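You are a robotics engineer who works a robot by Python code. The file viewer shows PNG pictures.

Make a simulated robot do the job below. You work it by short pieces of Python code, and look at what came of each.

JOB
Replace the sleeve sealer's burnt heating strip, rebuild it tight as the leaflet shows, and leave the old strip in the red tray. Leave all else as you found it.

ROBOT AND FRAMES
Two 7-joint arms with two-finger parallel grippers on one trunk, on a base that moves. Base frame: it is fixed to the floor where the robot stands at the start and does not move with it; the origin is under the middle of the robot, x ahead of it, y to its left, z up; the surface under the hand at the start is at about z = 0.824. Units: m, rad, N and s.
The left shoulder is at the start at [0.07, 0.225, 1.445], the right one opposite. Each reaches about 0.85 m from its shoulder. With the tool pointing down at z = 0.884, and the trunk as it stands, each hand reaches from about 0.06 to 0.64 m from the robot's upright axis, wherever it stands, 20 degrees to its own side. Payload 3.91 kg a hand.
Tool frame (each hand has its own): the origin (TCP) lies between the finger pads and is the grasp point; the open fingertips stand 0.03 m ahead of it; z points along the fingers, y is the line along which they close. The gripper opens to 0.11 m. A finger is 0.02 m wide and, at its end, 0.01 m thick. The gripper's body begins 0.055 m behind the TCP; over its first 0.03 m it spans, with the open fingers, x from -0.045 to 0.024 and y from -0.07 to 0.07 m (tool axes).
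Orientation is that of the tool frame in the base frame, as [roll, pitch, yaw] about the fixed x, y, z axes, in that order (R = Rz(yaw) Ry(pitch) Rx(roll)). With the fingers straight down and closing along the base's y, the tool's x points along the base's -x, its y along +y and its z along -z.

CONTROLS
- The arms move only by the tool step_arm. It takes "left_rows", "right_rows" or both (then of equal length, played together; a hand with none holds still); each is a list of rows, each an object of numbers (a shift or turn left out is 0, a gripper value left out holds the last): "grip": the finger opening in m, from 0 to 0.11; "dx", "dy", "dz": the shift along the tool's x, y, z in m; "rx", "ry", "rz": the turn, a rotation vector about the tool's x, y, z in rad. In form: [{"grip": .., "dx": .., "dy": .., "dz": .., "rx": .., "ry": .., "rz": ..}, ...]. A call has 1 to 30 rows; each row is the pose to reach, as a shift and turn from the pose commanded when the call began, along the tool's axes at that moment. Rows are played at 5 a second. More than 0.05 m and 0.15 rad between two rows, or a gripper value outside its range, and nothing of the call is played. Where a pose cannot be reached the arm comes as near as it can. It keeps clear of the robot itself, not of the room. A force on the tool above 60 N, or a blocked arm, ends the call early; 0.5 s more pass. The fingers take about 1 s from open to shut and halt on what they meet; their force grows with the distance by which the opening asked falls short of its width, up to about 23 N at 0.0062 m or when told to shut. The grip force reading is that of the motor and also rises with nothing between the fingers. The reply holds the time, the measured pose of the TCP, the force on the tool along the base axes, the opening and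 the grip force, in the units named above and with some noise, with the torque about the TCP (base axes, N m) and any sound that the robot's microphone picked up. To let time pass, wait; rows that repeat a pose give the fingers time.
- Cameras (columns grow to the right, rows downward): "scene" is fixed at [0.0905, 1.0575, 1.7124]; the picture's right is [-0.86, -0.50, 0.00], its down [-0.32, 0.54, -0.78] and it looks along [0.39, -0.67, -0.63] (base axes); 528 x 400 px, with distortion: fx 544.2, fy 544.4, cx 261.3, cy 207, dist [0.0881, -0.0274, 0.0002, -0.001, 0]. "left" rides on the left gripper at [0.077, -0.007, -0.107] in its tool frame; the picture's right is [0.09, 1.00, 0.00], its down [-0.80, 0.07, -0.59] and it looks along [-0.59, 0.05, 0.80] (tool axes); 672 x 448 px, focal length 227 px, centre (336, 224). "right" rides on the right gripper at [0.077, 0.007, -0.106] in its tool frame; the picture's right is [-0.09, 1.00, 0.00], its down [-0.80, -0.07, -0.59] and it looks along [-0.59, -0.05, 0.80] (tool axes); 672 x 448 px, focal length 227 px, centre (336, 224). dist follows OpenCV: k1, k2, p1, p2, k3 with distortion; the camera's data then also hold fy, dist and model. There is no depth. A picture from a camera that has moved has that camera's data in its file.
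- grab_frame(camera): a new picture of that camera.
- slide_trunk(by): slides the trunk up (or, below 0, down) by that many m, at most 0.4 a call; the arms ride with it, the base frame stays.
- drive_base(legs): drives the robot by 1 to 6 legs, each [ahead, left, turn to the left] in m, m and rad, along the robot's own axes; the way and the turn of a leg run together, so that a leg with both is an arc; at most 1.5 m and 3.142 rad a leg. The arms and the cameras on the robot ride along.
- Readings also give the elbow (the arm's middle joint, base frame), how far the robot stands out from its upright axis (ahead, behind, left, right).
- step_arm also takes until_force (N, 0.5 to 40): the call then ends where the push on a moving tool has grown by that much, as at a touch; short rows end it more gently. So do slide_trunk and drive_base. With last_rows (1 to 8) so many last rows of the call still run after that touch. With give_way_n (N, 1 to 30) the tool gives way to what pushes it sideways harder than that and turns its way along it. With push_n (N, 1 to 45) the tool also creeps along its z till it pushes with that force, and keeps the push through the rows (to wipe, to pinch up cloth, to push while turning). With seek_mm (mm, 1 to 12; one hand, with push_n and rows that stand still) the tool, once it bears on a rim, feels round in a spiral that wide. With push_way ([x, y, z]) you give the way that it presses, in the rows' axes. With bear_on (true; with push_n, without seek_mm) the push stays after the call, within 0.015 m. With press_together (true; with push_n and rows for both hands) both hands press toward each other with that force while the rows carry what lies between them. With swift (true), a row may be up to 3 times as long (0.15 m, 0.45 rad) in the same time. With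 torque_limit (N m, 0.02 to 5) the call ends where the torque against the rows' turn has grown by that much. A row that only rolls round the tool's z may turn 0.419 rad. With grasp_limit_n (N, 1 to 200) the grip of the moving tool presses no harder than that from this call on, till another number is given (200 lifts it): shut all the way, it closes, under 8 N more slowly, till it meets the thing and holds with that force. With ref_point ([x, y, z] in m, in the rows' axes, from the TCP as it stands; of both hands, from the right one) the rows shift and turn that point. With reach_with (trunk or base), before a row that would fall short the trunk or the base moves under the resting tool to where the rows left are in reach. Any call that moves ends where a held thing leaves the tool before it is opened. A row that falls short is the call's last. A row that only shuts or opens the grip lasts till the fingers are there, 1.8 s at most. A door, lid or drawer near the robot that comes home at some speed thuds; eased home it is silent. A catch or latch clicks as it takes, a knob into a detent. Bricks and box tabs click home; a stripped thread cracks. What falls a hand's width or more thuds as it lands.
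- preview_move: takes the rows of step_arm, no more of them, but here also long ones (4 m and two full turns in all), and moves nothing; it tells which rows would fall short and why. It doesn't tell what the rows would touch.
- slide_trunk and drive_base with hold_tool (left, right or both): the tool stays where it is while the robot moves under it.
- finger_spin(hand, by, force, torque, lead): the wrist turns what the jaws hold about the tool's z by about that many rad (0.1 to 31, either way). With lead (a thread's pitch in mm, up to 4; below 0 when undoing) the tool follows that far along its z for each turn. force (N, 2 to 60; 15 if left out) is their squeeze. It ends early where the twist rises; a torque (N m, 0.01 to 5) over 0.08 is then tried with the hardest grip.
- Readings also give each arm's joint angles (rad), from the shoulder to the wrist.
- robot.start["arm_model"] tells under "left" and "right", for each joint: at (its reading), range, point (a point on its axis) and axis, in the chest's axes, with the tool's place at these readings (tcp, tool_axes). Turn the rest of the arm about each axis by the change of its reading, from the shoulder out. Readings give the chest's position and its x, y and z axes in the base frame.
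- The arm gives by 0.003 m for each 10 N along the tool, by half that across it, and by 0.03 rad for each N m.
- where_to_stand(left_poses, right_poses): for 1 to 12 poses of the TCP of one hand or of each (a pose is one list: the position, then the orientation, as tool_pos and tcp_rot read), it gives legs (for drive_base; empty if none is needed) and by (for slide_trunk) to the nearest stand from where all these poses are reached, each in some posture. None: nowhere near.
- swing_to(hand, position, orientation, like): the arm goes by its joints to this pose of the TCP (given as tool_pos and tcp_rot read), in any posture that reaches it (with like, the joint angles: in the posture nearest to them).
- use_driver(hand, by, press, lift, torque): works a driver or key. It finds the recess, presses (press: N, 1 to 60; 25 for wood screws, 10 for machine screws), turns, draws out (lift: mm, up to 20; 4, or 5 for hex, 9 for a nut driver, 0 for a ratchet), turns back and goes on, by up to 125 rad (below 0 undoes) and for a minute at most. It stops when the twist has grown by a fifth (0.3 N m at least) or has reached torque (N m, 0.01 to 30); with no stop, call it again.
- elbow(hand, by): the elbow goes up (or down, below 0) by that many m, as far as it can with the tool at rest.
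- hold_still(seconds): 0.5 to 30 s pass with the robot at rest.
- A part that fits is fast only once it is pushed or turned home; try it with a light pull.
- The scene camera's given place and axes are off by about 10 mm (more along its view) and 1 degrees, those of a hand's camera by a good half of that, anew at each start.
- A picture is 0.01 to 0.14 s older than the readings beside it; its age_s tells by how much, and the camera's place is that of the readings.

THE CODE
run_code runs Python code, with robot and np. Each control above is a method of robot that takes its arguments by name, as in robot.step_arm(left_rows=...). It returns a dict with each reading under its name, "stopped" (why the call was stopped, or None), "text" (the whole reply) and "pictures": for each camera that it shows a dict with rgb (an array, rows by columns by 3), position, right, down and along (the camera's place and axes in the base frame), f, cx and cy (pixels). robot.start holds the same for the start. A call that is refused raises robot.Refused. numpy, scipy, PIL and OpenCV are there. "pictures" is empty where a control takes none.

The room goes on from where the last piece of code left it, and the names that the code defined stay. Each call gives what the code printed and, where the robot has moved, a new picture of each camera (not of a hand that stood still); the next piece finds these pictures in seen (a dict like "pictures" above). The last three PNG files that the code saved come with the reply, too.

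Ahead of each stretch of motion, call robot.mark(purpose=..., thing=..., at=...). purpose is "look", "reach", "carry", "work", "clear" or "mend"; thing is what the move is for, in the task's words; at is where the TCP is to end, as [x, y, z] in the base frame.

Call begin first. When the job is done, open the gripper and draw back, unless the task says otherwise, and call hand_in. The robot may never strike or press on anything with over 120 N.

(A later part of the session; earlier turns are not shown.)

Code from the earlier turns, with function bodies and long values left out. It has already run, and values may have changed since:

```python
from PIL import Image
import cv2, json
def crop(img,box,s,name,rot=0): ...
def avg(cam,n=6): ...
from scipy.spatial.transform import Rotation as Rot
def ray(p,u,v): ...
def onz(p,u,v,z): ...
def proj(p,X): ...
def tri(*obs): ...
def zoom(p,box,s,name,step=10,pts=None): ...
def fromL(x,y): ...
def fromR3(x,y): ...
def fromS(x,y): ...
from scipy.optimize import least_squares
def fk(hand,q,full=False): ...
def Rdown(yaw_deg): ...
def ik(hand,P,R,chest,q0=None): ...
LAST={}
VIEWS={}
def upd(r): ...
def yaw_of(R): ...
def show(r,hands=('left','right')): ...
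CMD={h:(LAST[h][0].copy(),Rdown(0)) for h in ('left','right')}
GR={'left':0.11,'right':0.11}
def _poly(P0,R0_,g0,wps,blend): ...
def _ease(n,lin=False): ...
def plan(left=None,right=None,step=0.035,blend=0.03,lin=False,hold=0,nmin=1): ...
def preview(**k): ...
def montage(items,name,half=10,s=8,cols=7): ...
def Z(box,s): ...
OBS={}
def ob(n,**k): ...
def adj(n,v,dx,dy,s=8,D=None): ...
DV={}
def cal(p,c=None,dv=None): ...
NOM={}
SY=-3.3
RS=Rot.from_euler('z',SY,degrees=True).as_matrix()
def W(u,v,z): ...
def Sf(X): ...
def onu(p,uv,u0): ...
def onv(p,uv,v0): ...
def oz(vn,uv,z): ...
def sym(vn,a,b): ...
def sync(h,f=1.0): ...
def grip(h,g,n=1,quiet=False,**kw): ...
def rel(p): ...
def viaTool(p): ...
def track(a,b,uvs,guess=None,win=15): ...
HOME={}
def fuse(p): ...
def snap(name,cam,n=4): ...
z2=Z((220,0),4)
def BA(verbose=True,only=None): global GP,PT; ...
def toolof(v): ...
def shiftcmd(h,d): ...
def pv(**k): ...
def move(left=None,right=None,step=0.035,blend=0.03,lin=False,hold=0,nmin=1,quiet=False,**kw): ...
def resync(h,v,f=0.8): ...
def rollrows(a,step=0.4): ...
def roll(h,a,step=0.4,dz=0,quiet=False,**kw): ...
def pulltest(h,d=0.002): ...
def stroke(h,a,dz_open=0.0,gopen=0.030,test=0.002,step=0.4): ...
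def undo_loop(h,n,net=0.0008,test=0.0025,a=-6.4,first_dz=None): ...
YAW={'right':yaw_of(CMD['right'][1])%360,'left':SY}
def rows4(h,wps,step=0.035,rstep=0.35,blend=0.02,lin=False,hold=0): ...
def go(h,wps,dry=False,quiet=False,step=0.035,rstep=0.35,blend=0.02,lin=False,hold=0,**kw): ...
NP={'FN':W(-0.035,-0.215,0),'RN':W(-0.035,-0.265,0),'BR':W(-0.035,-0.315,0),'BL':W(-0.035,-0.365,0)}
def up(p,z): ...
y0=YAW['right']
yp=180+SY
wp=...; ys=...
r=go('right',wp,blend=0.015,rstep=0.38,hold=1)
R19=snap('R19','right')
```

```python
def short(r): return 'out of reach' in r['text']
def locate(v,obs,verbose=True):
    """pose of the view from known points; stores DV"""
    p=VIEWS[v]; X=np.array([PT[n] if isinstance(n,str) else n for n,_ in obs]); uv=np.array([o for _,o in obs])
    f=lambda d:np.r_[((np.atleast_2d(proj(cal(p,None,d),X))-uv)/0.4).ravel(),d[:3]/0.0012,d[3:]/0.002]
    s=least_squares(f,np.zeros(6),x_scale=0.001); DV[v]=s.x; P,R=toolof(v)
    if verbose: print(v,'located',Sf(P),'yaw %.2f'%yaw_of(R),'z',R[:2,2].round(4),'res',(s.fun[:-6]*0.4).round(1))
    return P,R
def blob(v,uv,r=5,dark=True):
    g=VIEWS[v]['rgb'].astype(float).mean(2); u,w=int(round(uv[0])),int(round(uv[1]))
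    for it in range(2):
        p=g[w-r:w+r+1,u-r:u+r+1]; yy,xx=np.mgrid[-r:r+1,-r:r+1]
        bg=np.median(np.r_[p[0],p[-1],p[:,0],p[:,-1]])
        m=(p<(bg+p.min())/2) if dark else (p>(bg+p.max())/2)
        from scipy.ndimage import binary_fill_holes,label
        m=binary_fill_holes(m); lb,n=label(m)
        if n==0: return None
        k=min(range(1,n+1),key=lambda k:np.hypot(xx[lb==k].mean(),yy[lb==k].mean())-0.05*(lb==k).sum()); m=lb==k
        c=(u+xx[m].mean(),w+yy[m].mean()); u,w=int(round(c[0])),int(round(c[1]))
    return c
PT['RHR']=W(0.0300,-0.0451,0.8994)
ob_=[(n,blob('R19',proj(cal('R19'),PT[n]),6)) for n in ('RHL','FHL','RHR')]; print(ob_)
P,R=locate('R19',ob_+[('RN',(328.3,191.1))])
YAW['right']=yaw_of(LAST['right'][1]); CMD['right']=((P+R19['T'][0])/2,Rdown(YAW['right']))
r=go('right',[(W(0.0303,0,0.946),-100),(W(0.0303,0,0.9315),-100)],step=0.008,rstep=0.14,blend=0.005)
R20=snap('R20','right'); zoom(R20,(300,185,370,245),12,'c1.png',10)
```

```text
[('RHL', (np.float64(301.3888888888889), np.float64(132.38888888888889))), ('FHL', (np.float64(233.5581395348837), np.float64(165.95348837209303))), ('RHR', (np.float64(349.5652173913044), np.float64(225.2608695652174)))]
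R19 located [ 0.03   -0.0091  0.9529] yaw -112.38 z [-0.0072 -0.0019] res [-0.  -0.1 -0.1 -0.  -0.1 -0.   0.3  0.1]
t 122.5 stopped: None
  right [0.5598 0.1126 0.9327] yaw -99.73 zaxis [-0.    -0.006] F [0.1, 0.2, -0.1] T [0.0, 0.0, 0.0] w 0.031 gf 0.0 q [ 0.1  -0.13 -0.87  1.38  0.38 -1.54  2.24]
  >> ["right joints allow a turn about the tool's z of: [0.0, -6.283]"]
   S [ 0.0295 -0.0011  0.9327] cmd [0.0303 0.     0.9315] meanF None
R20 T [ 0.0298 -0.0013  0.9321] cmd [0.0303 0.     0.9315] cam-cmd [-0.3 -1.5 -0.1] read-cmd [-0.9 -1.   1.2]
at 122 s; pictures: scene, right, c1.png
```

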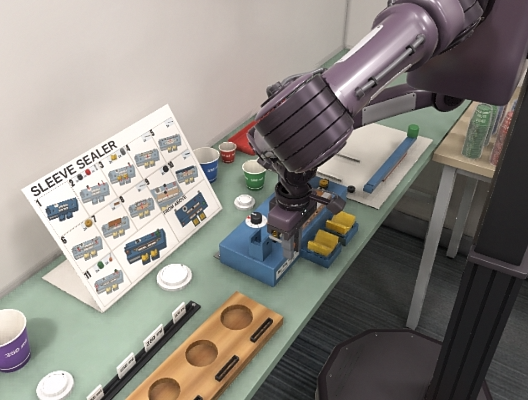

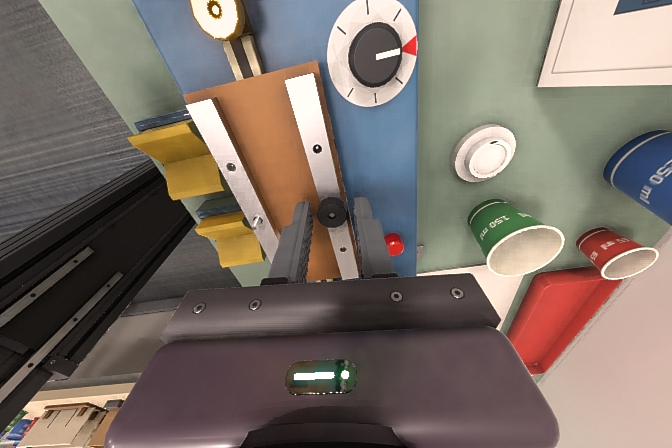

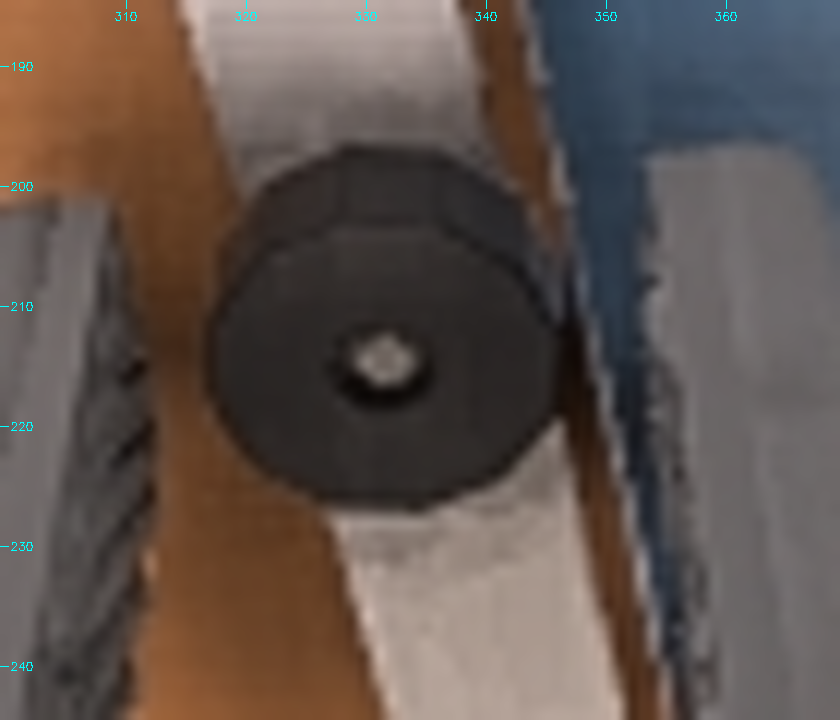

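```python
print(proj(cal(NOM['right']),[[0,0,0.0195],[0.001,0,0.0195],[0,0.001,0.0195],[0,0,0.0205]]))
shiftcmd('right',[0.0003,-0.0011,0.0006])
robot.mark(purpose='work',thing='rear black thumb nut',at=W(0.0303,0,0.931).tolist())
r=go('right',[(W(0.0303,0,0.931),-100,0.0)],hold=3)
for i in range(5):
    r=upd(robot.step_arm(right_rows=[{'rz':-0.02}])); CMD['right']=(CMD['right'][0],CMD['right'][1]@Rot.from_rotvec([0,0,-0.02]).as_matrix()); YAW['right']+=np.degrees(0.02)
    print(i,r['right_torque'],round(yaw_of(LAST['right'][1]),2),r['right_ft_force'])
    if i>=2 and abs(r['right_torque'][2])<0.05: break
```

```text
[[332.4799 217.3546]
 [332.3405 216.2103]
 [333.8656 217.2478]
 [332.4921 216.5657]]
t 123.4 stopped: None
  right [0.5612 0.1148 0.9312] yaw -99.67 zaxis [-0.002 -0.009] F [1.0, -1.2, 0.8] T [-0.01, 0.1, -0.05] w 0.0209 gf 22.9 q [ 0.1  -0.13 -0.87  1.37  0.38 -1.54  2.24]
  >> ["right joints allow a turn about the tool's z of: [0.0, -6.283]"]
   S [0.0308 0.0012 0.9312] cmd [0.0303 0.     0.931 ] meanF [-0.35, -2.31, 1.15]
0 [-0.04, 0.14, -0.09] -99.1 [-0.2, -2.0, 2.5]
1 [-0.17, -0.1, -0.07] -97.55 [0.2, -2.6, 1.3]
2 [0.04, 0.0, -0.07] -96.35 [1.3, -0.5, 1.6]
3 [0.04, -0.16, -0.11] -95.32 [-0.1, -1.6, 0.1]
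4 [-0.02, -0.17, -0.1] -94.4 [-0.1, -1.8, 2.1]
at 126 s; pictures: scene, right
```

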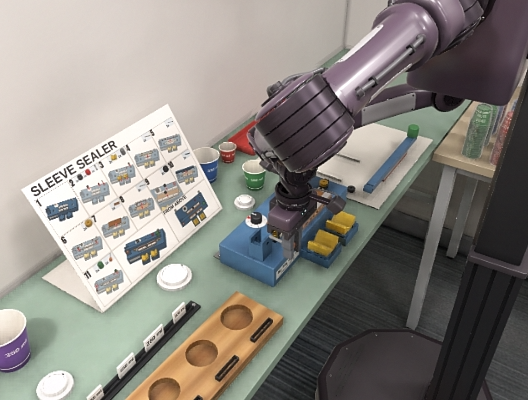

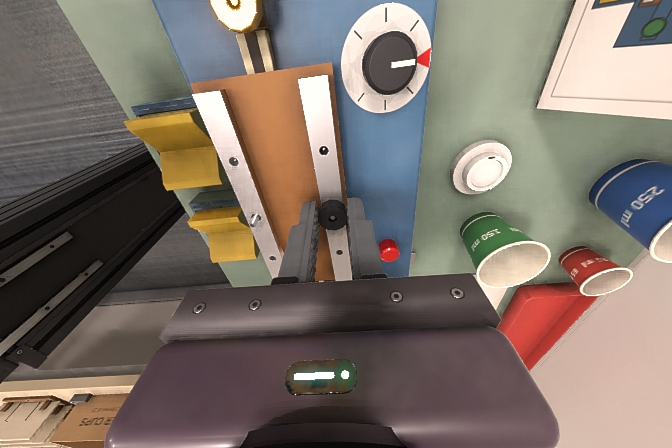

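```python
def rollto(h,y,step=0.4,quiet=False,**kw):
    a=-np.radians(y-YAW[h]); rows=rollrows(a,step)
    t=robot.preview_move(**{h+'_rows':rows})['text']
    if 'every' not in t: print('PREVIEW',t); raise RuntimeError('roll short')
    r=upd(robot.step_arm(**{h+'_rows':rows},**kw))
    if r['stopped'] or short(r):
        m=yaw_of(LAST[h][1]); lo,hi=sorted((y,YAW[h])); c=[m+360*k for k in range(-2,3) if lo-3<=m+360*k<=hi+3]
        print('roll ended early',c,r['text'].split('\n')[-1]); 
        if len(c)>1:
            import re; mm=re.search(r'row (\d+)',r['stopped'] or r['text'].split('reach')[-1]); g=YAW[h]-np.degrees(rows[min(int(mm.group(1)),len(rows))-1]['rz']) if mm else y
            c=[min(c,key=lambda x:abs(x-g))]
        y=c[0]
    YAW[h]=y; CMD[h]=(CMD[h][0],Rdown(y))
    if not quiet: print('  roll->%.1f'%y,'S',Sf(LAST[h][0]),'F',r[h+'_ft_force'],'T',r[h+'_torque'],'w',r[h+'_grip_width'],'q',np.round(r[h+'_joint angles'],2),[l for l in r['text'].split('\n') if 'sound' in l or 'hear' in l])
    return r
def regrip(h,y,dz=0.0,gopen=0.030):
    rows=[{'grip':gopen}]+([{'dz':-dz}] if dz else [])
    r=upd(robot.step_arm(**{h+'_rows':rows})); CMD[h]=(CMD[h][0]+[0,0,dz],CMD[h][1]); GR[h]=gopen
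    r=rollto(h,y,quiet=True)
    if r['stopped'] or short(r): raise RuntimeError('return roll stopped')
    r=grip(h,0.0,quiet=True); print('regrip w',LAST[h+'_g'],'F',r[h+'_ft_force'],'S',Sf(LAST[h][0]))
    if not 0.015<LAST[h+'_g']<0.025: raise RuntimeError('grip')
    return r
r=rollto('right',272)
for i in range(3):
    regrip('right',-92,dz=0.0007); r=rollto('right',272)
    if r['stopped'] or short(r): break
r=pulltest('right',0.0025)
R21=snap('R21','right'); zoom(R21,(300,185,370,245),12,'c1.png',10)
```

```text
roll->272.0 S [0.0308 0.0011 0.93  ] F [0.5, -0.7, 4.0] T [0.04, -0.08, -0.04] w 0.0209 q [ 0.91 -0.04 -1.59  1.17 -1.28 -0.61 -2.07] []
regrip w 0.0205 F [2.7, 0.8, 1.0] S [0.03   0.0019 0.9317]
  roll->272.0 S [0.0299 0.0011 0.9312] F [2.5, 2.4, 4.2] T [0.05, -0.06, -0.05] w 0.0205 q [ 0.9  -0.03 -1.58  1.18 -1.28 -0.62 -2.08] []
regrip w 0.0207 F [-1.3, -0.3, 0.2] S [0.0307 0.0014 0.9324]
  roll->272.0 S [0.0293 0.0022 0.9332] F [0.7, 0.6, 3.9] T [0.0, -0.04, -0.05] w 0.0207 q [ 0.57 -0.05 -1.08  1.14 -1.38 -1.09 -2.39] []
regrip w 0.0208 F [0.2, -0.7, 0.9] S [0.031  0.0004 0.9317]
  roll->272.0 S [0.0297 0.0011 0.9325] F [1.2, 0.7, 1.8] T [0.04, -0.04, -0.02] w 0.0207 q [ 0.45 -0.09 -0.91  1.16 -1.35 -1.27 -2.55] []
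pull 0.0025 meanF [0.57, -1.1, -0.44] S [0.0312 0.0013 0.9337] w 0.0207 None
R21 T [0.03   0.0014 0.9345] cmd [0.0303 0.     0.9356] cam-cmd [-1.4  1.6 -0.3] read-cmd [ 0.9  1.3 -1.9]
at 160 s; pictures: scene, right, left, c1.png
```

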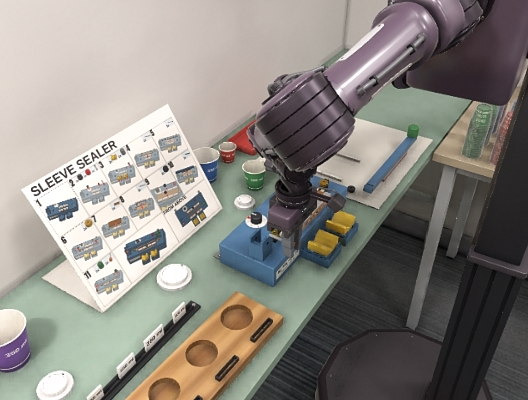

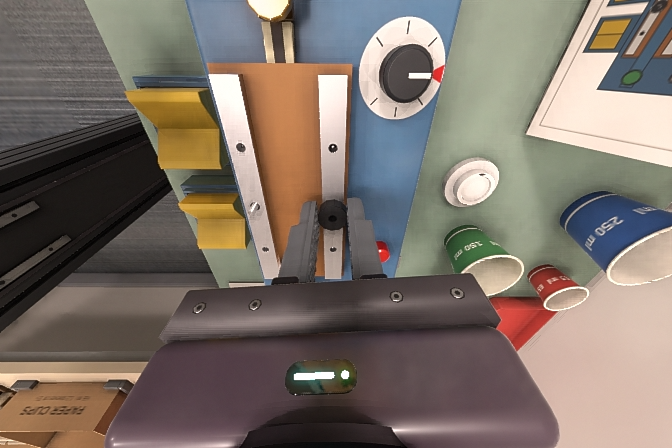

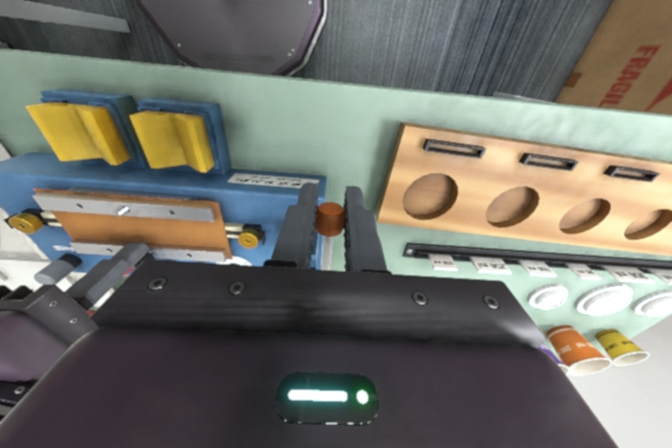

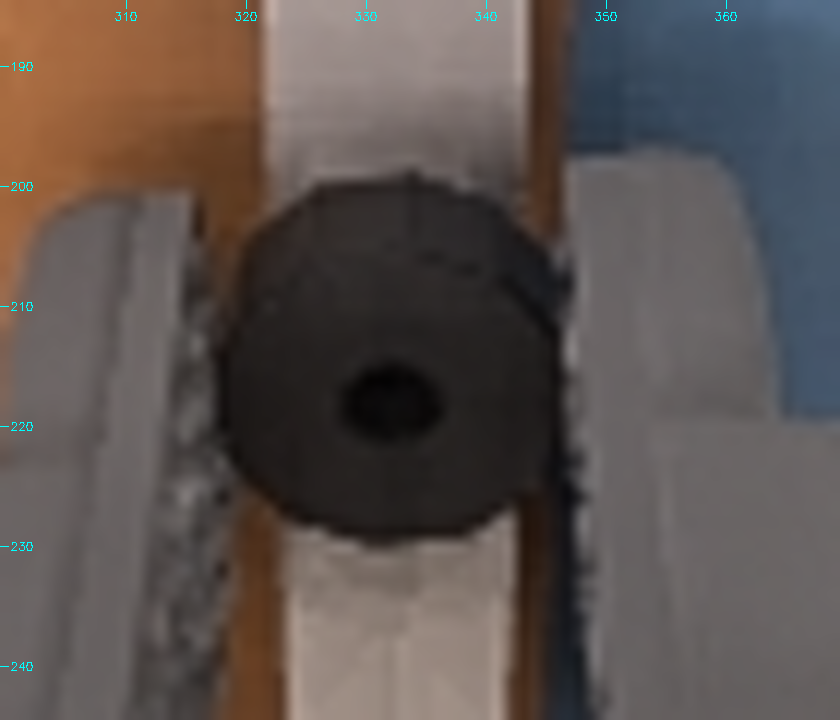

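```python
def park_nut(h,name,label,frm,yp,zlift,ztouch=0.8565):
    y0=YAW[h]
    robot.mark(purpose='carry',thing=label,at=up(NP[name],ztouch).tolist())
    r=go(h,[(up(CMD[h][0],zlift),y0)],step=0.005,rstep=0.1,until_force=6)
    if r['stopped'] or r[h+'_grip_width']<0.015: print('NOT FREE'); return
    r=go(h,[(up(frm,0.958),y0),(up(NP[name]+RS@[0,0.02,0],0.955),yp),(up(NP[name],0.91),yp),(up(NP[name],ztouch+0.007),yp)],blend=0.02,rstep=0.3)
    if r is None or r['stopped'] or short(r): print('CHECK'); return
    r=go(h,[(up(NP[name],ztouch-0.006),yp)],step=0.0025,rstep=0.1,lin=True,until_force=2.5)
    return r
r=park_nut('right','RN','rear black thumb nut',W(0.0303,0,0),180+SY,0.948)
R22=snap('R22','right'); zoom(R22,(300,185,370,245),12,'c1.png',10)
```

```text
t 160.9 stopped: None
  right [0.5608 0.1149 0.9479] yaw -87.64 zaxis [ 0.002 -0.003] F [0.1, 0.6, 0.3] T [0.03, -0.02, 0.0] w 0.0207 gf 23.3 q [ 0.44 -0.11 -0.85  1.17 -1.46 -1.32 -2.47]
  >> ["right joints allow a turn about the tool's z of: [0.175, -1.571]"]
   S [0.0304 0.0013 0.9479] cmd [0.0303 0.     0.948 ] meanF None
14 right hand would fall short: row 1, 2, 3, 4, 5, 6, 7, 8, 9, 10 (row 1: the arm would meet the robot's body; short by 0.006 m and 0.0 rad; another posture of the arm reaches the last pose; with reach_with the robot looks for a place from which the rows are in reach)
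CHECK
R22 T [0.0296 0.0011 0.9476] cmd [0.0303 0.     0.948 ] cam-cmd [-1.5  1.  -0.6] read-cmd [ 0.1  1.3 -0.1]
at 161 s; pictures: scene, right, c1.png
```

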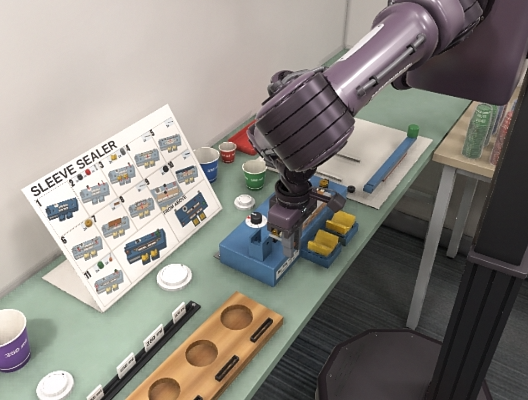

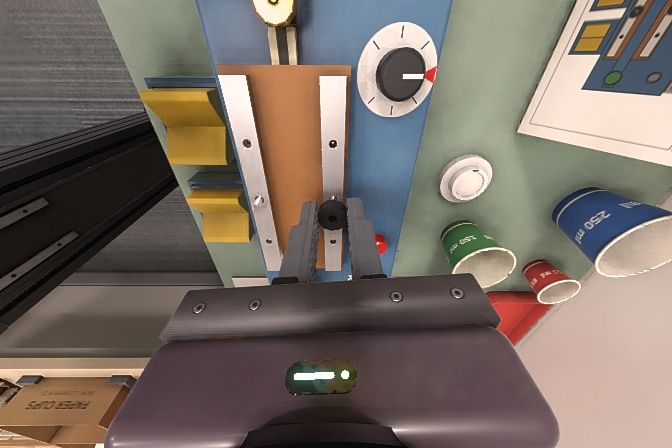

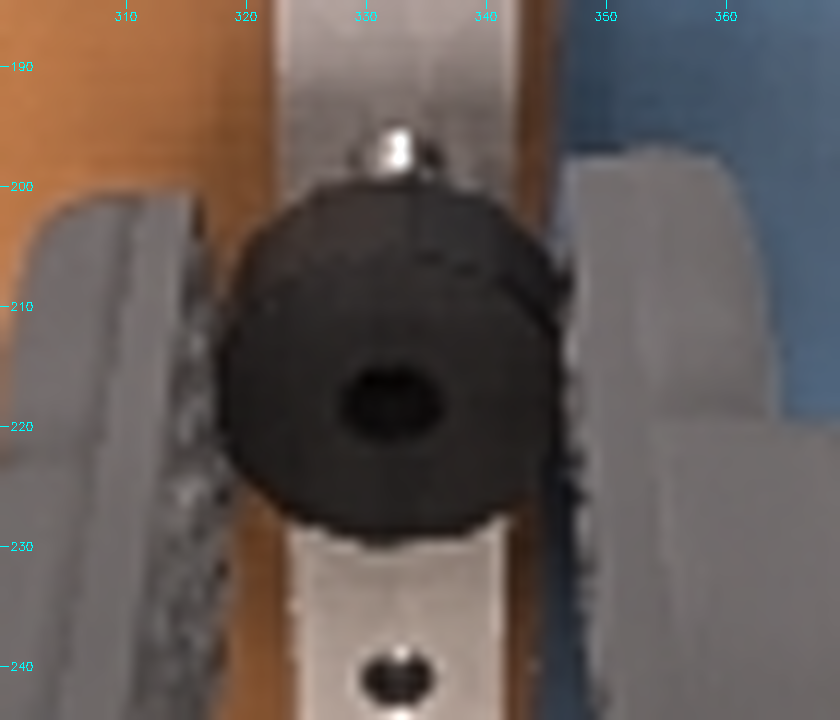

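```python
yp=180+SY
wp=[(W(0.02,-0.04,0.952),245),(up(NP['RN']+RS@[0,0.03,0],0.955),yp),(up(NP['RN'],0.91),yp),(up(NP['RN'],0.8635),yp)]
r=go('right',wp,blend=0.02,rstep=0.3)
if r and not r['stopped'] and not short(r):
    r=go('right',[(up(NP['RN'],0.8505),yp)],step=0.0025,rstep=0.1,lin=True,until_force=2.5)
    R22=snap('R22','right')
```

```text
14 right hand would fall short: row 2, 3, 4, 5, 6, 7, 8, 9 (row 2: the arm would meet the robot's body; short by 0.011 m and 0.122 rad; another posture of the arm reaches the last pose; with reach_with the robot looks for a place from which the rows are in reach)
at 161 s; pictures: scene
```

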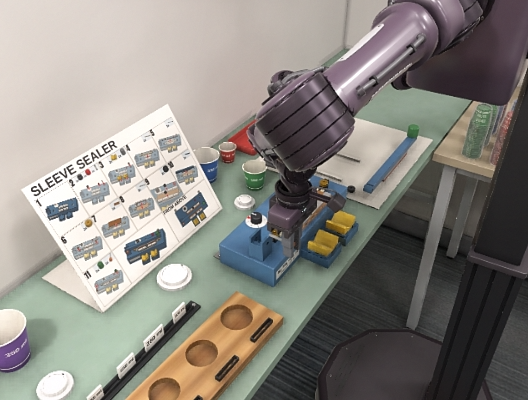

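```python
print(LAST['r']['text'])
y0=YAW['right']
def pv4(h,wp,**k):
    rows,_=rows4(h,wp,**k); return str(len(rows))+' '+robot.preview_move(**{h+'_rows':rows})['text'][:150]
for nm,wp in {'-v':[(W(0.0303,-0.05,0.948),y0)],'-u':[(W(-0.02,0,0.948),y0)],'-u-v':[(W(-0.02,-0.06,0.948),y0)],'roll':[(W(0.0303,0,0.948),y0-60)],'-v roll':[(W(0.0303,-0.06,0.948),y0-30)],'-u-v up':[(W(0.0,-0.06,0.952),y0)],'down':[(W(0.02,-0.05,0.944),y0-20)]}.items():
    print(nm,pv4('right',wp,step=0.015,rstep=0.14))
```

```text
clock: 160.9
left_tool_pos: [0.4475, 0.3266, 0.9882]
left_tcp_rot: [-3.138, -0.003, 3.085]
left_ft_force: [0.1, -0.4, 0.3]
left_torque: [-0.02, 0.02, 0.0]
left_grip_width: 0.017
left_grasp_force: 23.1
left_joint angles: [0.862, 1.393, -1.665, 2.201, -0.942, -0.534, 2.152]
left_elbow: [0.3213, 0.5465, 1.3992]
right_tool_pos: [0.5608, 0.1149, 0.9479]
right_tcp_rot: [3.14, 0.003, 1.612]
right_ft_force: [0.1, 0.6, 0.3]
right_torque: [0.03, -0.02, 0.0]
right_grip_width: 0.0207
right_grasp_force: 23.3
right_joint angles: [0.44, -0.112, -0.852, 1.168, -1.459, -1.316, -2.47]
right_elbow: [0.4038, -0.1447, 1.1848]
right joints allow a turn about the tool's z of: [0.175, -1.571]
trunk travel left (down, up): [-0.942, -0.002]
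robot x, y, heading: [0.2004, 0.0301, 0.002]
stands out: [0.466, 0.265, 0.588, 0.283]
chest position: [0.2023, 0.0345, 1.4469]
chest axes: [[1.0, -0.0015, -0.0029], [0.0015, 1.0, -0.0022], [0.0029, 0.0022, 1.0]]
-v 6 every row is in reach
-u 6 right hand would fall short: row 2, 3, 4, 5, 6 (row 2: the arm would meet the robot's body; short by 0.006 m and 0.0 rad; another posture of the arm r
-u-v 9 every row is in reach
roll 11 every row is in reach
-v roll 8 every row is in reach
-u-v up 8 right hand would fall short: row 2, 3, 4, 5, 6, 7, 8 (row 2: the arm would meet the robot's body; short by 0.004 m and 0.0 rad; another posture of the
down 6 every row is in reach
at 161 s; pictures: scene
```

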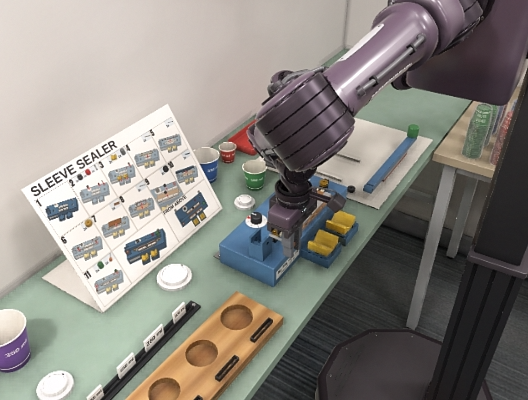

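```python
wp=[(W(0.028,-0.06,0.948),245),(up(NP['RN']+RS@[0,0.03,0],0.952),yp),(up(NP['RN'],0.91),yp),(up(NP['RN'],0.8635),yp)]
r=go('right',wp,blend=0.025,rstep=0.25,step=0.03)
if r and not r['stopped'] and not short(r):
    r=go('right',[(up(NP['RN'],0.8505),yp)],step=0.0025,rstep=0.1,lin=True,until_force=2.5)
    R22=snap('R22','right')
```

```text
t 164.8 stopped: None
  right [ 0.4818 -0.1449  0.8623] yaw 177.31 zaxis [-0.001  0.002] F [-0.2, -1.4, 0.1] T [-0.03, -0.04, 0.0] w 0.0207 gf 22.9 q [-0.31  0.4  -0.33  1.73 -0.75 -1.2  -1.93]
  >> ["right joints allow a turn about the tool's z of: [2.967, -2.618]"]
   S [-0.0336 -0.2626  0.8623] cmd [-0.035  -0.265   0.8635] meanF None
t 166.4 stopped: stopped in row 6 (right hand): the force on the tool changed by as much as was asked; the commanded pose now lies on the row's line, as far along as the tool got
  right [ 0.4811 -0.1462  0.8561] yaw 177.31 zaxis [-0.001  0.002] F [0.7, -0.9, -0.9] T [-0.04, -0.01, -0.03] w 0.0207 gf 23.3 q [-0.3   0.4  -0.35  1.71 -0.71 -1.18 -1.96]
  >> ["right joints allow a turn about the tool's z of: [2.967, -2.618]", "stopped in row 6 (right hand): the force on the tool changed by as much as was asked; the commanded pose now lies on the row's line, as far along as the tool got"]
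   S [-0.0342 -0.264   0.8561] cmd [-0.035  -0.265   0.8561] meanF None
R22 T [-0.0341 -0.2637  0.8567] cmd [-0.035  -0.265   0.8561] cam-cmd [1.1 1.6 1.2] read-cmd [ 0.9  1.  -0. ]
at 166 s; pictures: scene, right
```

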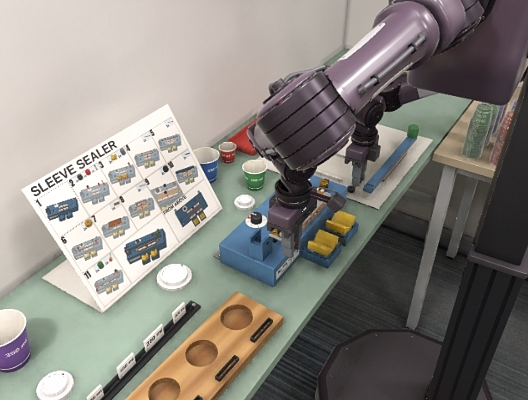

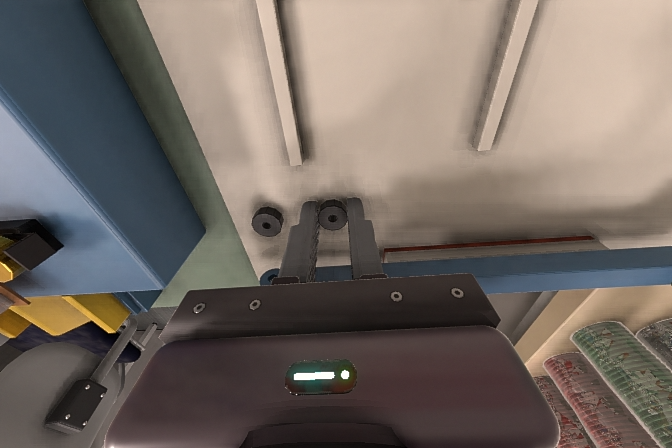

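```python
def wiz(v,c,half=(30,22),s=8):
    box=(int(max(0,c[0]-half[0])),int(max(0,c[1]-half[1])),int(min(672,c[0]+half[0])),int(min(448,c[1]+half[1])))
    zoom(VIEWS[v],box,s,'tmp.png',10); im=np.array(Image.open('tmp.png'))[:,:,:3]
    out=np.zeros((2*half[1]*s,2*half[0]*s,3),np.uint8); out[:im.shape[0],:im.shape[1]]=im
    cv2.putText(out,v,(30,out.shape[0]-8),0,.6,(0,255,0),2); return out
def sheet(items,name,cols=2,gamma=1.0,**k):
    t=[wiz(v,c,**k) for v,c in items]
    while len(t)%cols: t.append(np.zeros_like(t[0]))
    im=np.vstack([np.hstack(t[i:i+cols]) for i in range(0,len(t),cols)])
    im=(255*(im/255.)**gamma).astype(np.uint8)
    Image.fromarray(im).save(name)
import os
sheet([('R13',(163,185)),('R13',(505,152)),('R12',(500,82)),('R17',(103,243))],'c1.png',half=(50,40),s=7,gamma=0.7)
sheet([('R19',(192,36)),('L9',(240,245)),('R18',(103,243)),('R22',(45,245))],'c2.png',half=(50,36),s=7,gamma=0.7)
zoom(VIEWS['R13'],(160,70,500,240),4,'c3.png',20)
os.remove('tmp.png')
```

```text
at 166 s; pictures: c1.png, c2.png, c3.png
```

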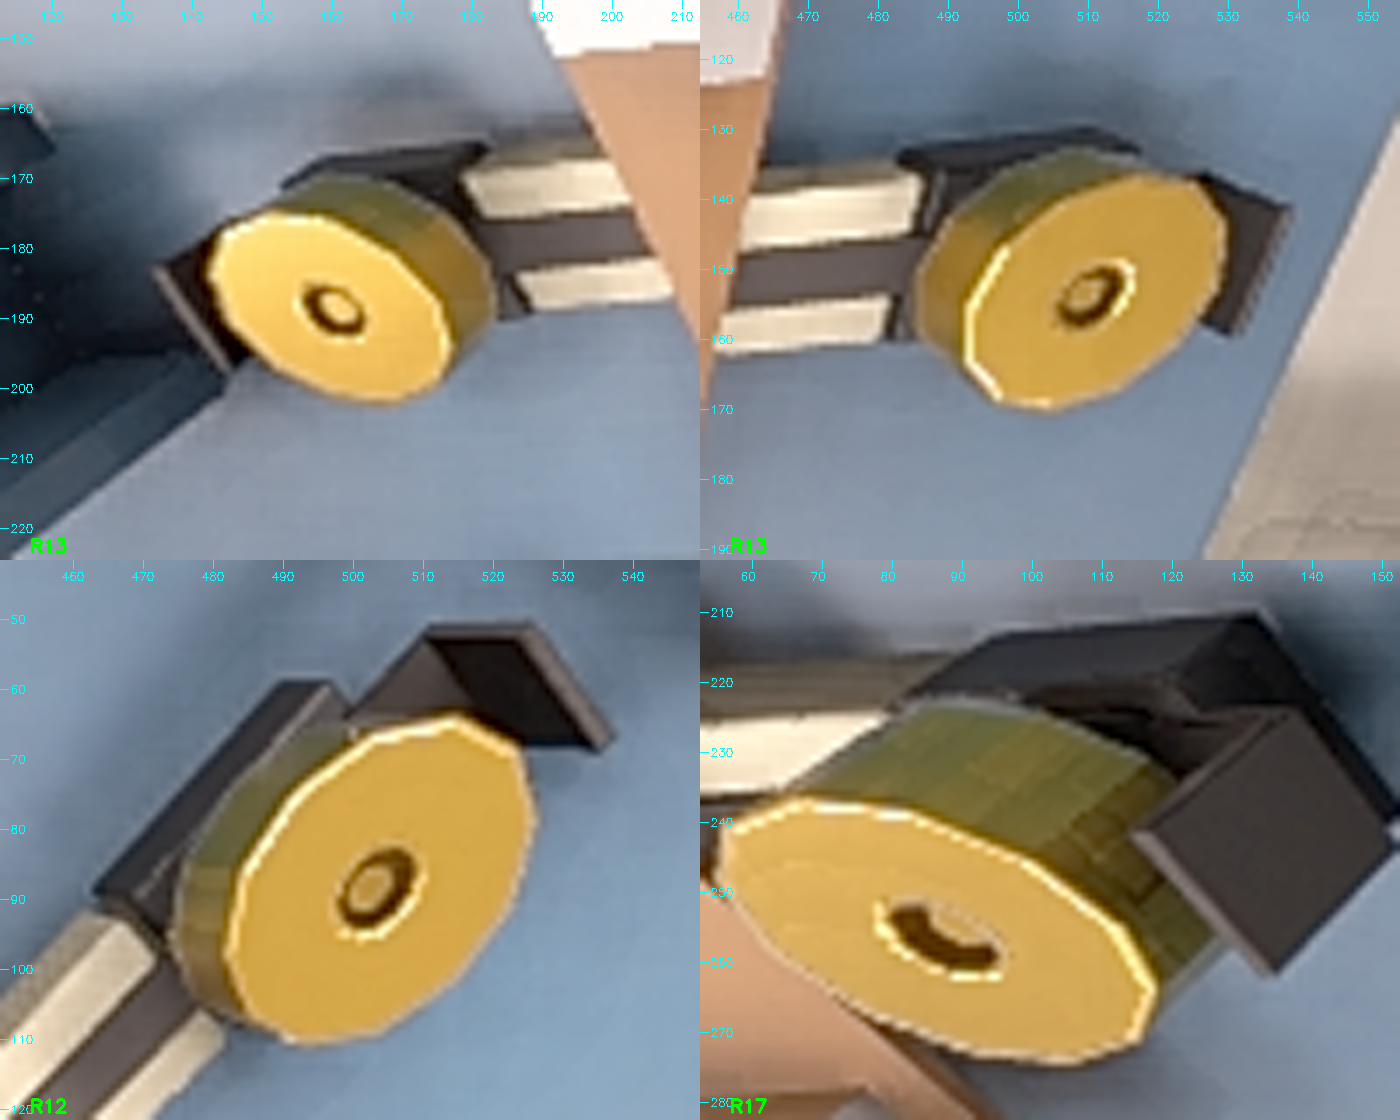

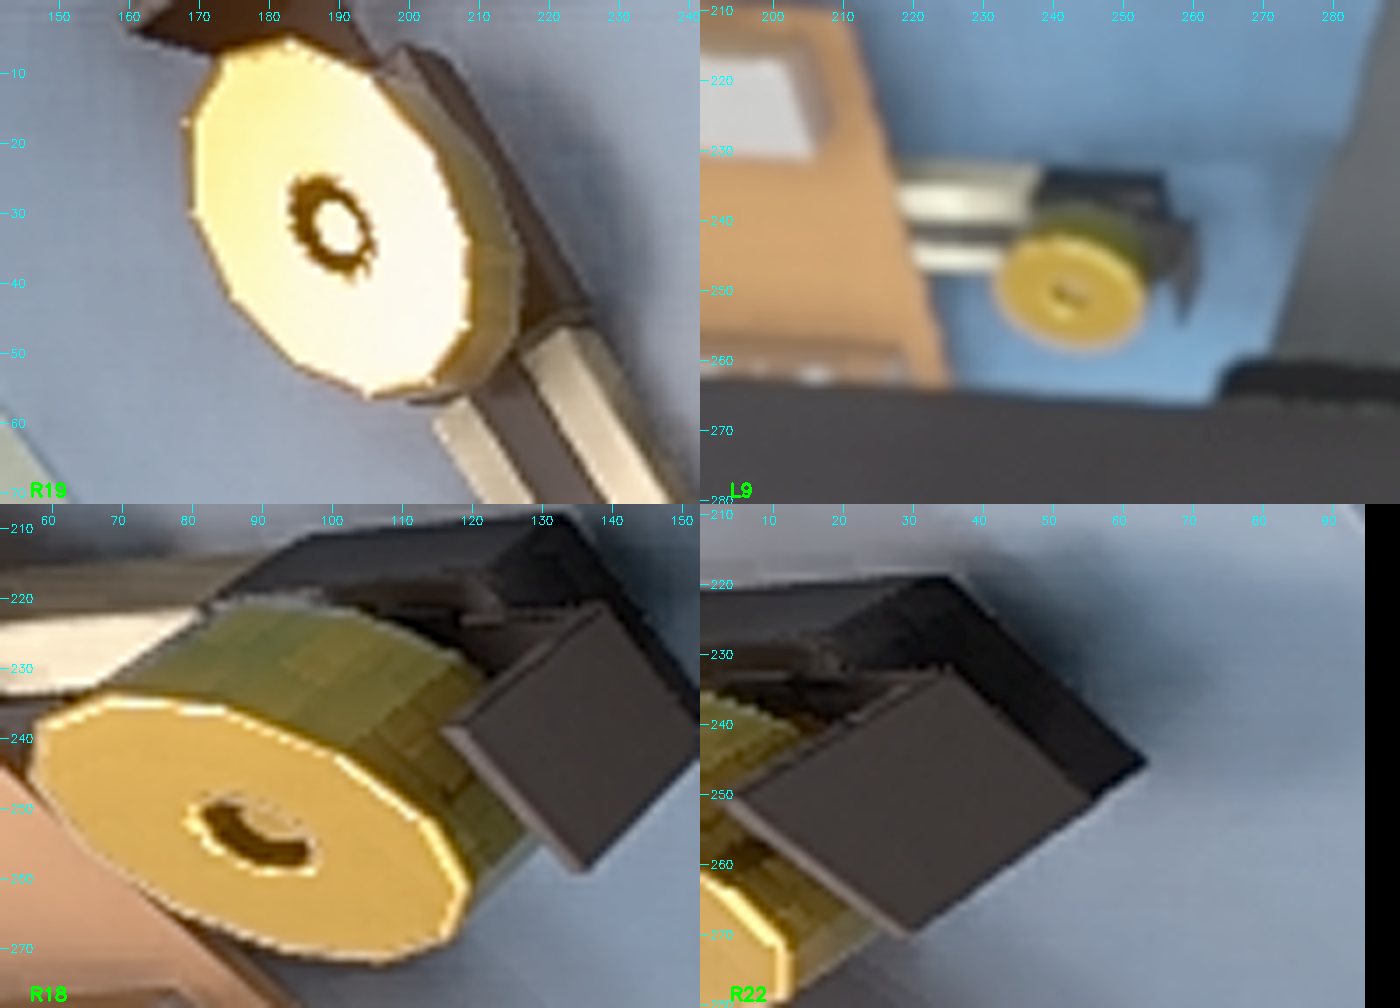

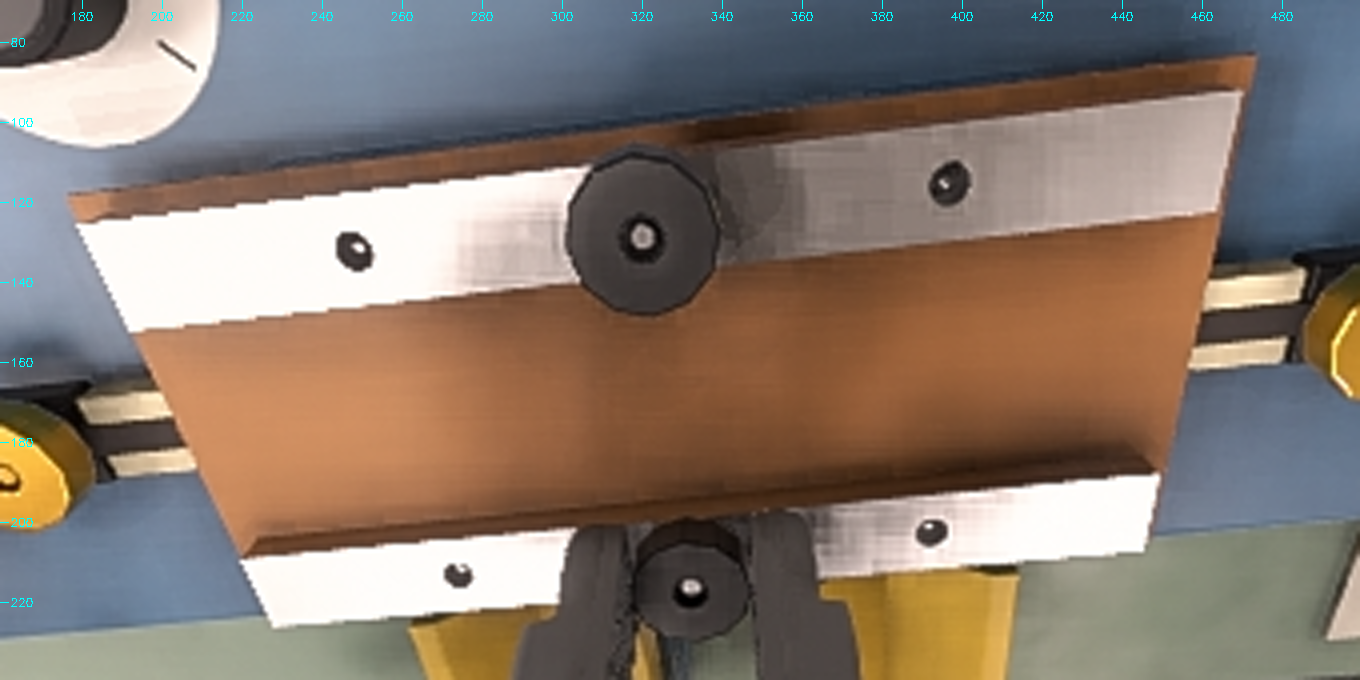

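```python
z3=Z((160,70),4)
for v in ('R8','R12','R13','R19','R20','R21','R3','R4'):
    for n in ('FHL','FHR','RHL','RHR'):
        uv=proj(cal(v),PT[n])
        vis={'R12':('FHL','RHL'),'R19':('FHL','RHL','RHR'),'R20':('FHL','RHL','RHR'),'R3':('FHL','RHL'),'R4':('FHL','RHL')}.get(v,('FHL','FHR','RHL','RHR'))
        if n in vis:
            b=blob(v,uv,7 if v=='R13' and n[0]=='R' else 6)
            if b and np.hypot(*(np.array(b)-uv))<4: ob(n,**{v:b})
            else: print('skip',v,n,uv,b)
ob('RN',R13=z3(642,236),R19=(328.3,191.1))
ob('bFL',R13=z3(272,628),R8=Z((250,20),4.5)(249,247)); ob('bFL2',R13=z3(241,559),R8=Z((250,20),4.5)(365,233)); ob('bFR',R13=z3(1146,550),R8=Z((250,20),4.5)(374,1102))
ob('cRL',R13=z3(68,194),R8=Z((250,20),4.5)(818,135),R2=z2(657,369)); ob('cFL',R8=Z((250,20),4.5)(227,204),R2=z2(199,416),L9=(210.3,209.3))
ob('bFL',L9=(201.8,217)); ob('bFL2',L9=(205.8,231.3))
ob('BL',R13=(160.2,188.9),R12=(503.4,88.6),R19=(189.0,31.8),L9=(242.4,250.3))
ob('BR',R13=(511.0,153.9),R17=(87.0,257),R18=(88.5,254.3))
ob('tabR1',R13=(538.5,141.5),R17=(114.8,241.8),R18=(116.3,239.3),R22=(4.0,250.5)); ob('tabR2',R13=(531.5,159.5),R17=(134,262),R18=(135.8,259.5),R22=(29.8,270.5))
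ob('tabR3',R17=(137.3,223.5),R18=(138.5,221),R22=(35.3,232.3))
ob('blkR',R17=(131.8,210),R18=(133.3,207.6),R22=(35.3,218.6))
ob('tabL1',R13=(134.3,182),R12=(536.5,67.5)); ob('tabL2',R13=(145,198),R12=(525.3,50.5))
ob('blkL1',R13=(182,165),R19=(225.8,43)); ob('micaL1',R13=(178.8,169.3),R19=(221.8,46.3)); ob('micaL2',R13=(188.3,189.2),R12=(463.3,92))
BA()
```

```text
left [4.2 1.2 2.6] [ 0.52 -0.24  0.14]
right [  2.2  -7.7 -15.4] [-0.01  0.08  0.33]
scene [ 0. -0. -0.] [ 0.  0. -0.]
g [ 0.0221 -0.0649  0.0469  0.0257  0.0092  0.03    0.0016] rms 0.5273165177767662
big [(('micaL2', 'R13'), [5.7, 0.1])]
FN [-0.0303  0.0003  0.911 ] [0.4 0.4 1.3]
RN [0.03   0.0004 0.9104] [0.4 0.4 1.4]
FHL [-0.0303  0.0452  0.8996] [0.3 0.4 1.3]
FHR [-0.0302 -0.045   0.8998] [0.4 0.5 1.3]
red [ 0.0748 -0.0597  0.8927] [0.6 0.7 1.4]
bFL [-0.0384  0.0853  0.8993] [0.4 0.4 1.3]
bFL2 [-0.0221  0.0854  0.8996] [0.4 0.4 1.3]
bFR [-0.0385 -0.0856  0.8992] [0.4 0.5 1.3]
y1a [-0.1135  0.0172  0.8696] [0.5 0.6 1.4]
y1b [-0.1136  0.0732  0.8679] [0.6 0.6 1.5]
y2a [-0.1135 -0.0719  0.8704] [0.6 1.  1.7]
y2b [-0.1133 -0.0164  0.8689] [0.5 0.5 1.4]
stripH [ 0.133  -0.2175  0.8327] [1.3 1.3 2.2]
rack [-0.1213  0.274   0.8343] [ 0.8  4.2 10.8]
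rack2 [-0.001   0.2708  0.8448] [ 8.8  7.  19. ]
chk [-0.0119  0.1957  0.9337] [5.4 1.2 8.9]
chk2 [-0.011   0.155   0.9292] [5.  1.2 8.6]
RHL [0.0299 0.0454 0.8998] [0.3 0.4 1.3]
RHR [ 0.03   -0.0447  0.9   ] [0.4 0.6 1.5]
cRL [0.0408 0.0901 0.8911] [0.4 0.5 1.4]
cFL [-0.0417  0.0901  0.8903] [0.5 0.4 1.5]
BL [-0.0005  0.1184  0.9012] [0.5 0.5 1.4]
BR [ 0.0007 -0.118   0.903 ] [0.5 0.6 1.3]
tabR1 [ 0.0065 -0.1334  0.9018] [0.5 0.6 1.3]
tabR2 [-0.0052 -0.1338  0.9018] [0.5 0.5 1.3]
tabR3 [ 0.0071 -0.1348  0.8905] [0.6 1.  1.5]
blkR [ 0.0094 -0.1278  0.8824] [0.6 1.1 1.5]
tabL1 [0.0056 0.1346 0.8994] [0.5 0.6 1.4]
tabL2 [-0.0068  0.1344  0.9002] [0.5 0.6 1.4]
blkL1 [0.0076 0.1102 0.8797] [0.5 0.6 1.7]
micaL1 [0.0071 0.1084 0.8876] [0.5 0.6 1.6]
micaL2 [-0.0096  0.1078  0.8868] [0.6 0.6 1.5]
at 166 s; pictures: none, as the robot has not moved
```

```python
del OBS['micaL2']
print('rest1 end',oz('R22',(295.5,164.5),0.832),oz('R22',(265,0),0.832),'rest2',oz('R22',(483.5,151),0.832),oz('R22',(528,0),0.832))
print('rest2 R5',oz('R5',(442,174.5),0.832),oz('R5',(671,156.5),0.832),'rest3',oz('R5',(537,232),0.832),oz('R5',(629,224),0.832),'mat',oz('R5',(598,310),0.826),oz('R5',(506,316),0.826))
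robot.mark(purpose='clear',thing='rear black thumb nut',at=up(NP['RN'],0.90).tolist())
r=grip('right',0.030,quiet=True); R23=snap('R23','right')
YB=90+SY
wp=[(up(NP['RN'],0.885),yp),(W(-0.033,-0.235,0.945),150),(W(-0.0303,-0.02,0.952),YB),(W(-0.0303,0,0.945),YB,0.028)]
print(pv4('right',wp,blend=0.02,rstep=0.25))
robot.mark(purpose='reach',thing='front clamp bar',at=W(-0.0303,0,0.9225).tolist())
r=go('right',wp,blend=0.02,rstep=0.25)
R24=snap('R24','right')
```

```text
rest1 end [ 0.0061 -0.2439  0.832 ] [ 0.0813 -0.2447  0.832 ] rest2 [ 0.005  -0.3605  0.832 ] [ 0.0719 -0.3598  0.832 ]
rest2 R5 [ 0.0073 -0.3583  0.832 ] [ 0.1857 -0.3595  0.832 ] rest3 [ 0.1125 -0.4293  0.832 ] [ 0.1972 -0.4273  0.832 ] mat [ 0.2632 -0.5866  0.826 ] [ 0.1408 -0.5897  0.826 ]
R23 T [-0.0341 -0.2639  0.8575] cmd [-0.035  -0.265   0.8561] cam-cmd [0.6 0.1 0.5] read-cmd [1.4 2.1 2.4]
13 every row is in reach
t 170.8 stopped: None
  right [0.4996 0.1185 0.947 ] yaw 87.01 zaxis [-0.002 -0.002] F [-0.4, 0.2, 0.8] T [-0.02, -0.06, 0.02] w 0.0425 gf 0.1 q [ 0.01 -0.02 -0.92  1.58 -0.08 -1.6  -0.52]
  >> ["right joints allow a turn about the tool's z of: [2.443, -2.618]"]
   S [-0.0309  0.0013  0.947 ] cmd [-0.0303 -0.      0.945 ] meanF None
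R24 T [-0.0308  0.0017  0.9467] cmd [-0.0303 -0.      0.945 ] cam-cmd [-0.2  2.   1.4] read-cmd [-0.6  1.4  2. ]
at 171 s; pictures: scene, right
```

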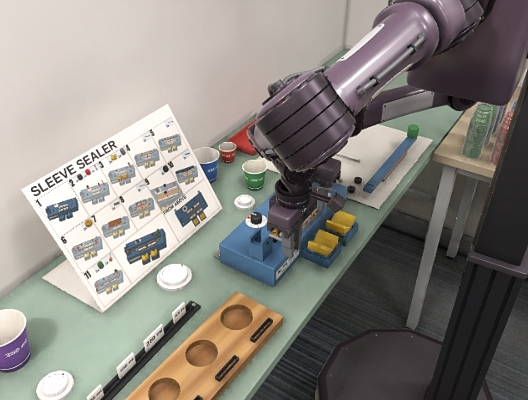

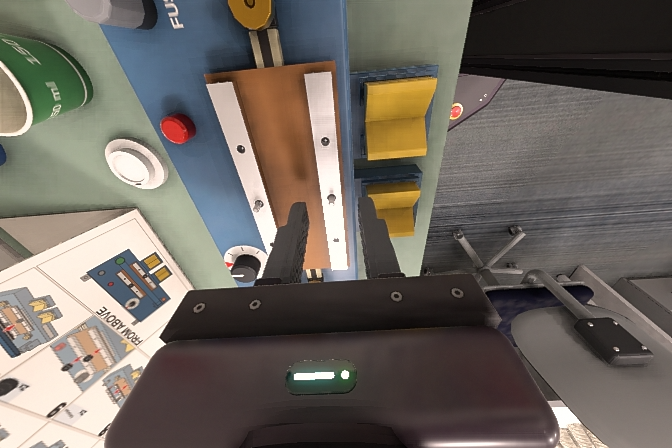

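```python
def autoloc(v,names,r=6):
    o=[]
    for n in names:
        uv=proj(cal(v),PT[n]); b=blob(v,uv,r)
        if b and np.hypot(*(np.array(b)-uv))<4.5: o.append((n,b))
        else: print('skip',n,uv,b)
    return locate(v,o)
P,R=autoloc('R24',['FHL','FHR','RHR']); resync('right','R24',0.7)
r=go('right',[(W(-0.0303,0,0.923),YB,0.025)],step=0.007,until_force=4)
if not r['stopped']:
    r=grip('right',0.0)
R25=snap('R25','right'); autoloc('R25',['FHL','FHR','RHR'])
HOME['FB']=toolof('R25')
```

```text
R24 located [-0.0313  0.0009  0.9465] yaw 87.02 z [-0.0021 -0.0029] res [ 0.2 -0.2  0.1 -0.2 -0.2  0.3]
t 173.2 stopped: None
  right [0.5    0.1174 0.9231] yaw 86.89 zaxis [ 0.001 -0.003] F [0.4, 0.3, 0.4] T [0.0, 0.03, -0.03] w 0.0254 gf 0.1 q [ 0.02 -0.02 -0.93  1.51 -0.08 -1.53 -0.52]
  >> ["right joints allow a turn about the tool's z of: [1.745, -4.887]"]
   S [-0.0305  0.0003  0.9231] cmd [-0.0303 -0.      0.923 ] meanF None
t 174.0 stopped: None
  right [0.5007 0.1174 0.923 ] yaw 86.89 zaxis [ 0.001 -0.003] F [-1.1, 0.4, 0.8] T [0.03, -0.02, 0.03] w 0.0155 gf 23.3 q [ 0.02 -0.02 -0.92  1.51 -0.08 -1.53 -0.52]
  >> ["right joints allow a turn about the tool's z of: [1.745, -4.887]"]
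R25 T [-0.03   0.     0.923] cmd [-0.0303 -0.      0.923 ] cam-cmd [ 0.  -0.3 -0.1] read-cmd [0.5 0.3 0. ]
R25 located [-0.0299  0.0009  0.9227] yaw 86.97 z [ 0.0008 -0.0022] res [ 0.5 -0.6  0.1  0.8 -0.4 -0.3]
at 174 s; pictures: scene, right
```

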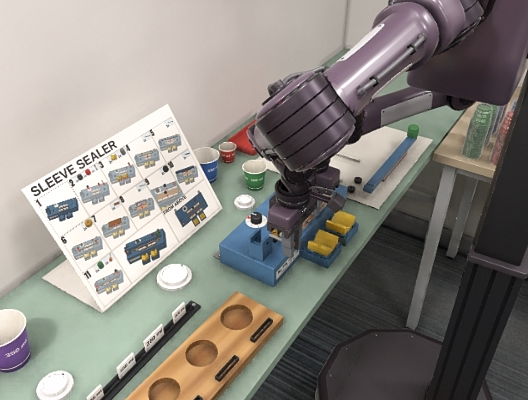

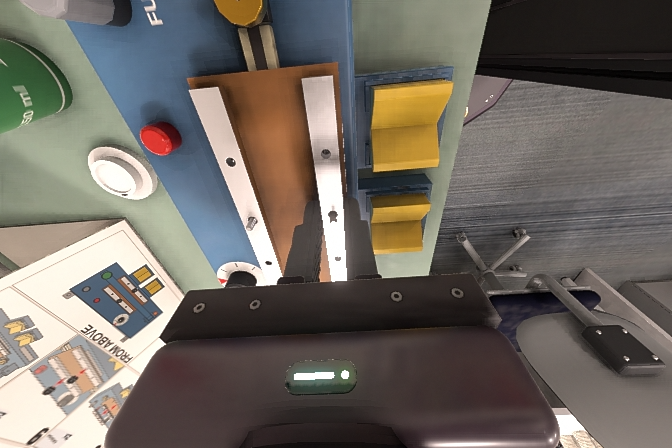

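```python
BP={'FB':W(-0.02,-0.47,0),'RB':W(0.04,-0.47,0)}
robot.mark(purpose='carry',thing='front clamp bar',at=up(BP['FB'],0.858).tolist())
r=go('right',[(W(-0.0303,0,0.950),YB)],step=0.005,until_force=8)
R26=snap('R26','right'); L10=snap('L10','left')
zoom(R26,(200,40,400,290),4.5,'c1.png',20); zoom(L10,(0,160,280,290),5,'c2.png',20)
```

```text
t 176.1 stopped: None
  right [0.5011 0.1189 0.9503] yaw 86.89 zaxis [ 0.001 -0.003] F [-0.2, -0.3, 0.0] T [0.01, -0.04, 0.03] w 0.0155 gf 22.7 q [ 0.01 -0.02 -0.92  1.58 -0.08 -1.6  -0.52]
  >> ["right joints allow a turn about the tool's z of: [2.443, -2.443]"]
   S [-0.0295  0.0018  0.9503] cmd [-0.0303 -0.      0.95  ] meanF None
R26 T [-0.0298  0.0011  0.9496] cmd [-0.0303 -0.      0.95  ] cam-cmd [ 0.2  0.4 -1.1] read-cmd [0.9 1.8 0.3]
L10 T [-0.0941  0.2043  0.9878] cmd [-0.0949  0.2052  0.9715] cam-cmd [ 1.2  0.1 15.5] read-cmd [ 0.2 -1.9 17.1]
at 176 s; pictures: scene, right, c1.png, c2.png
```

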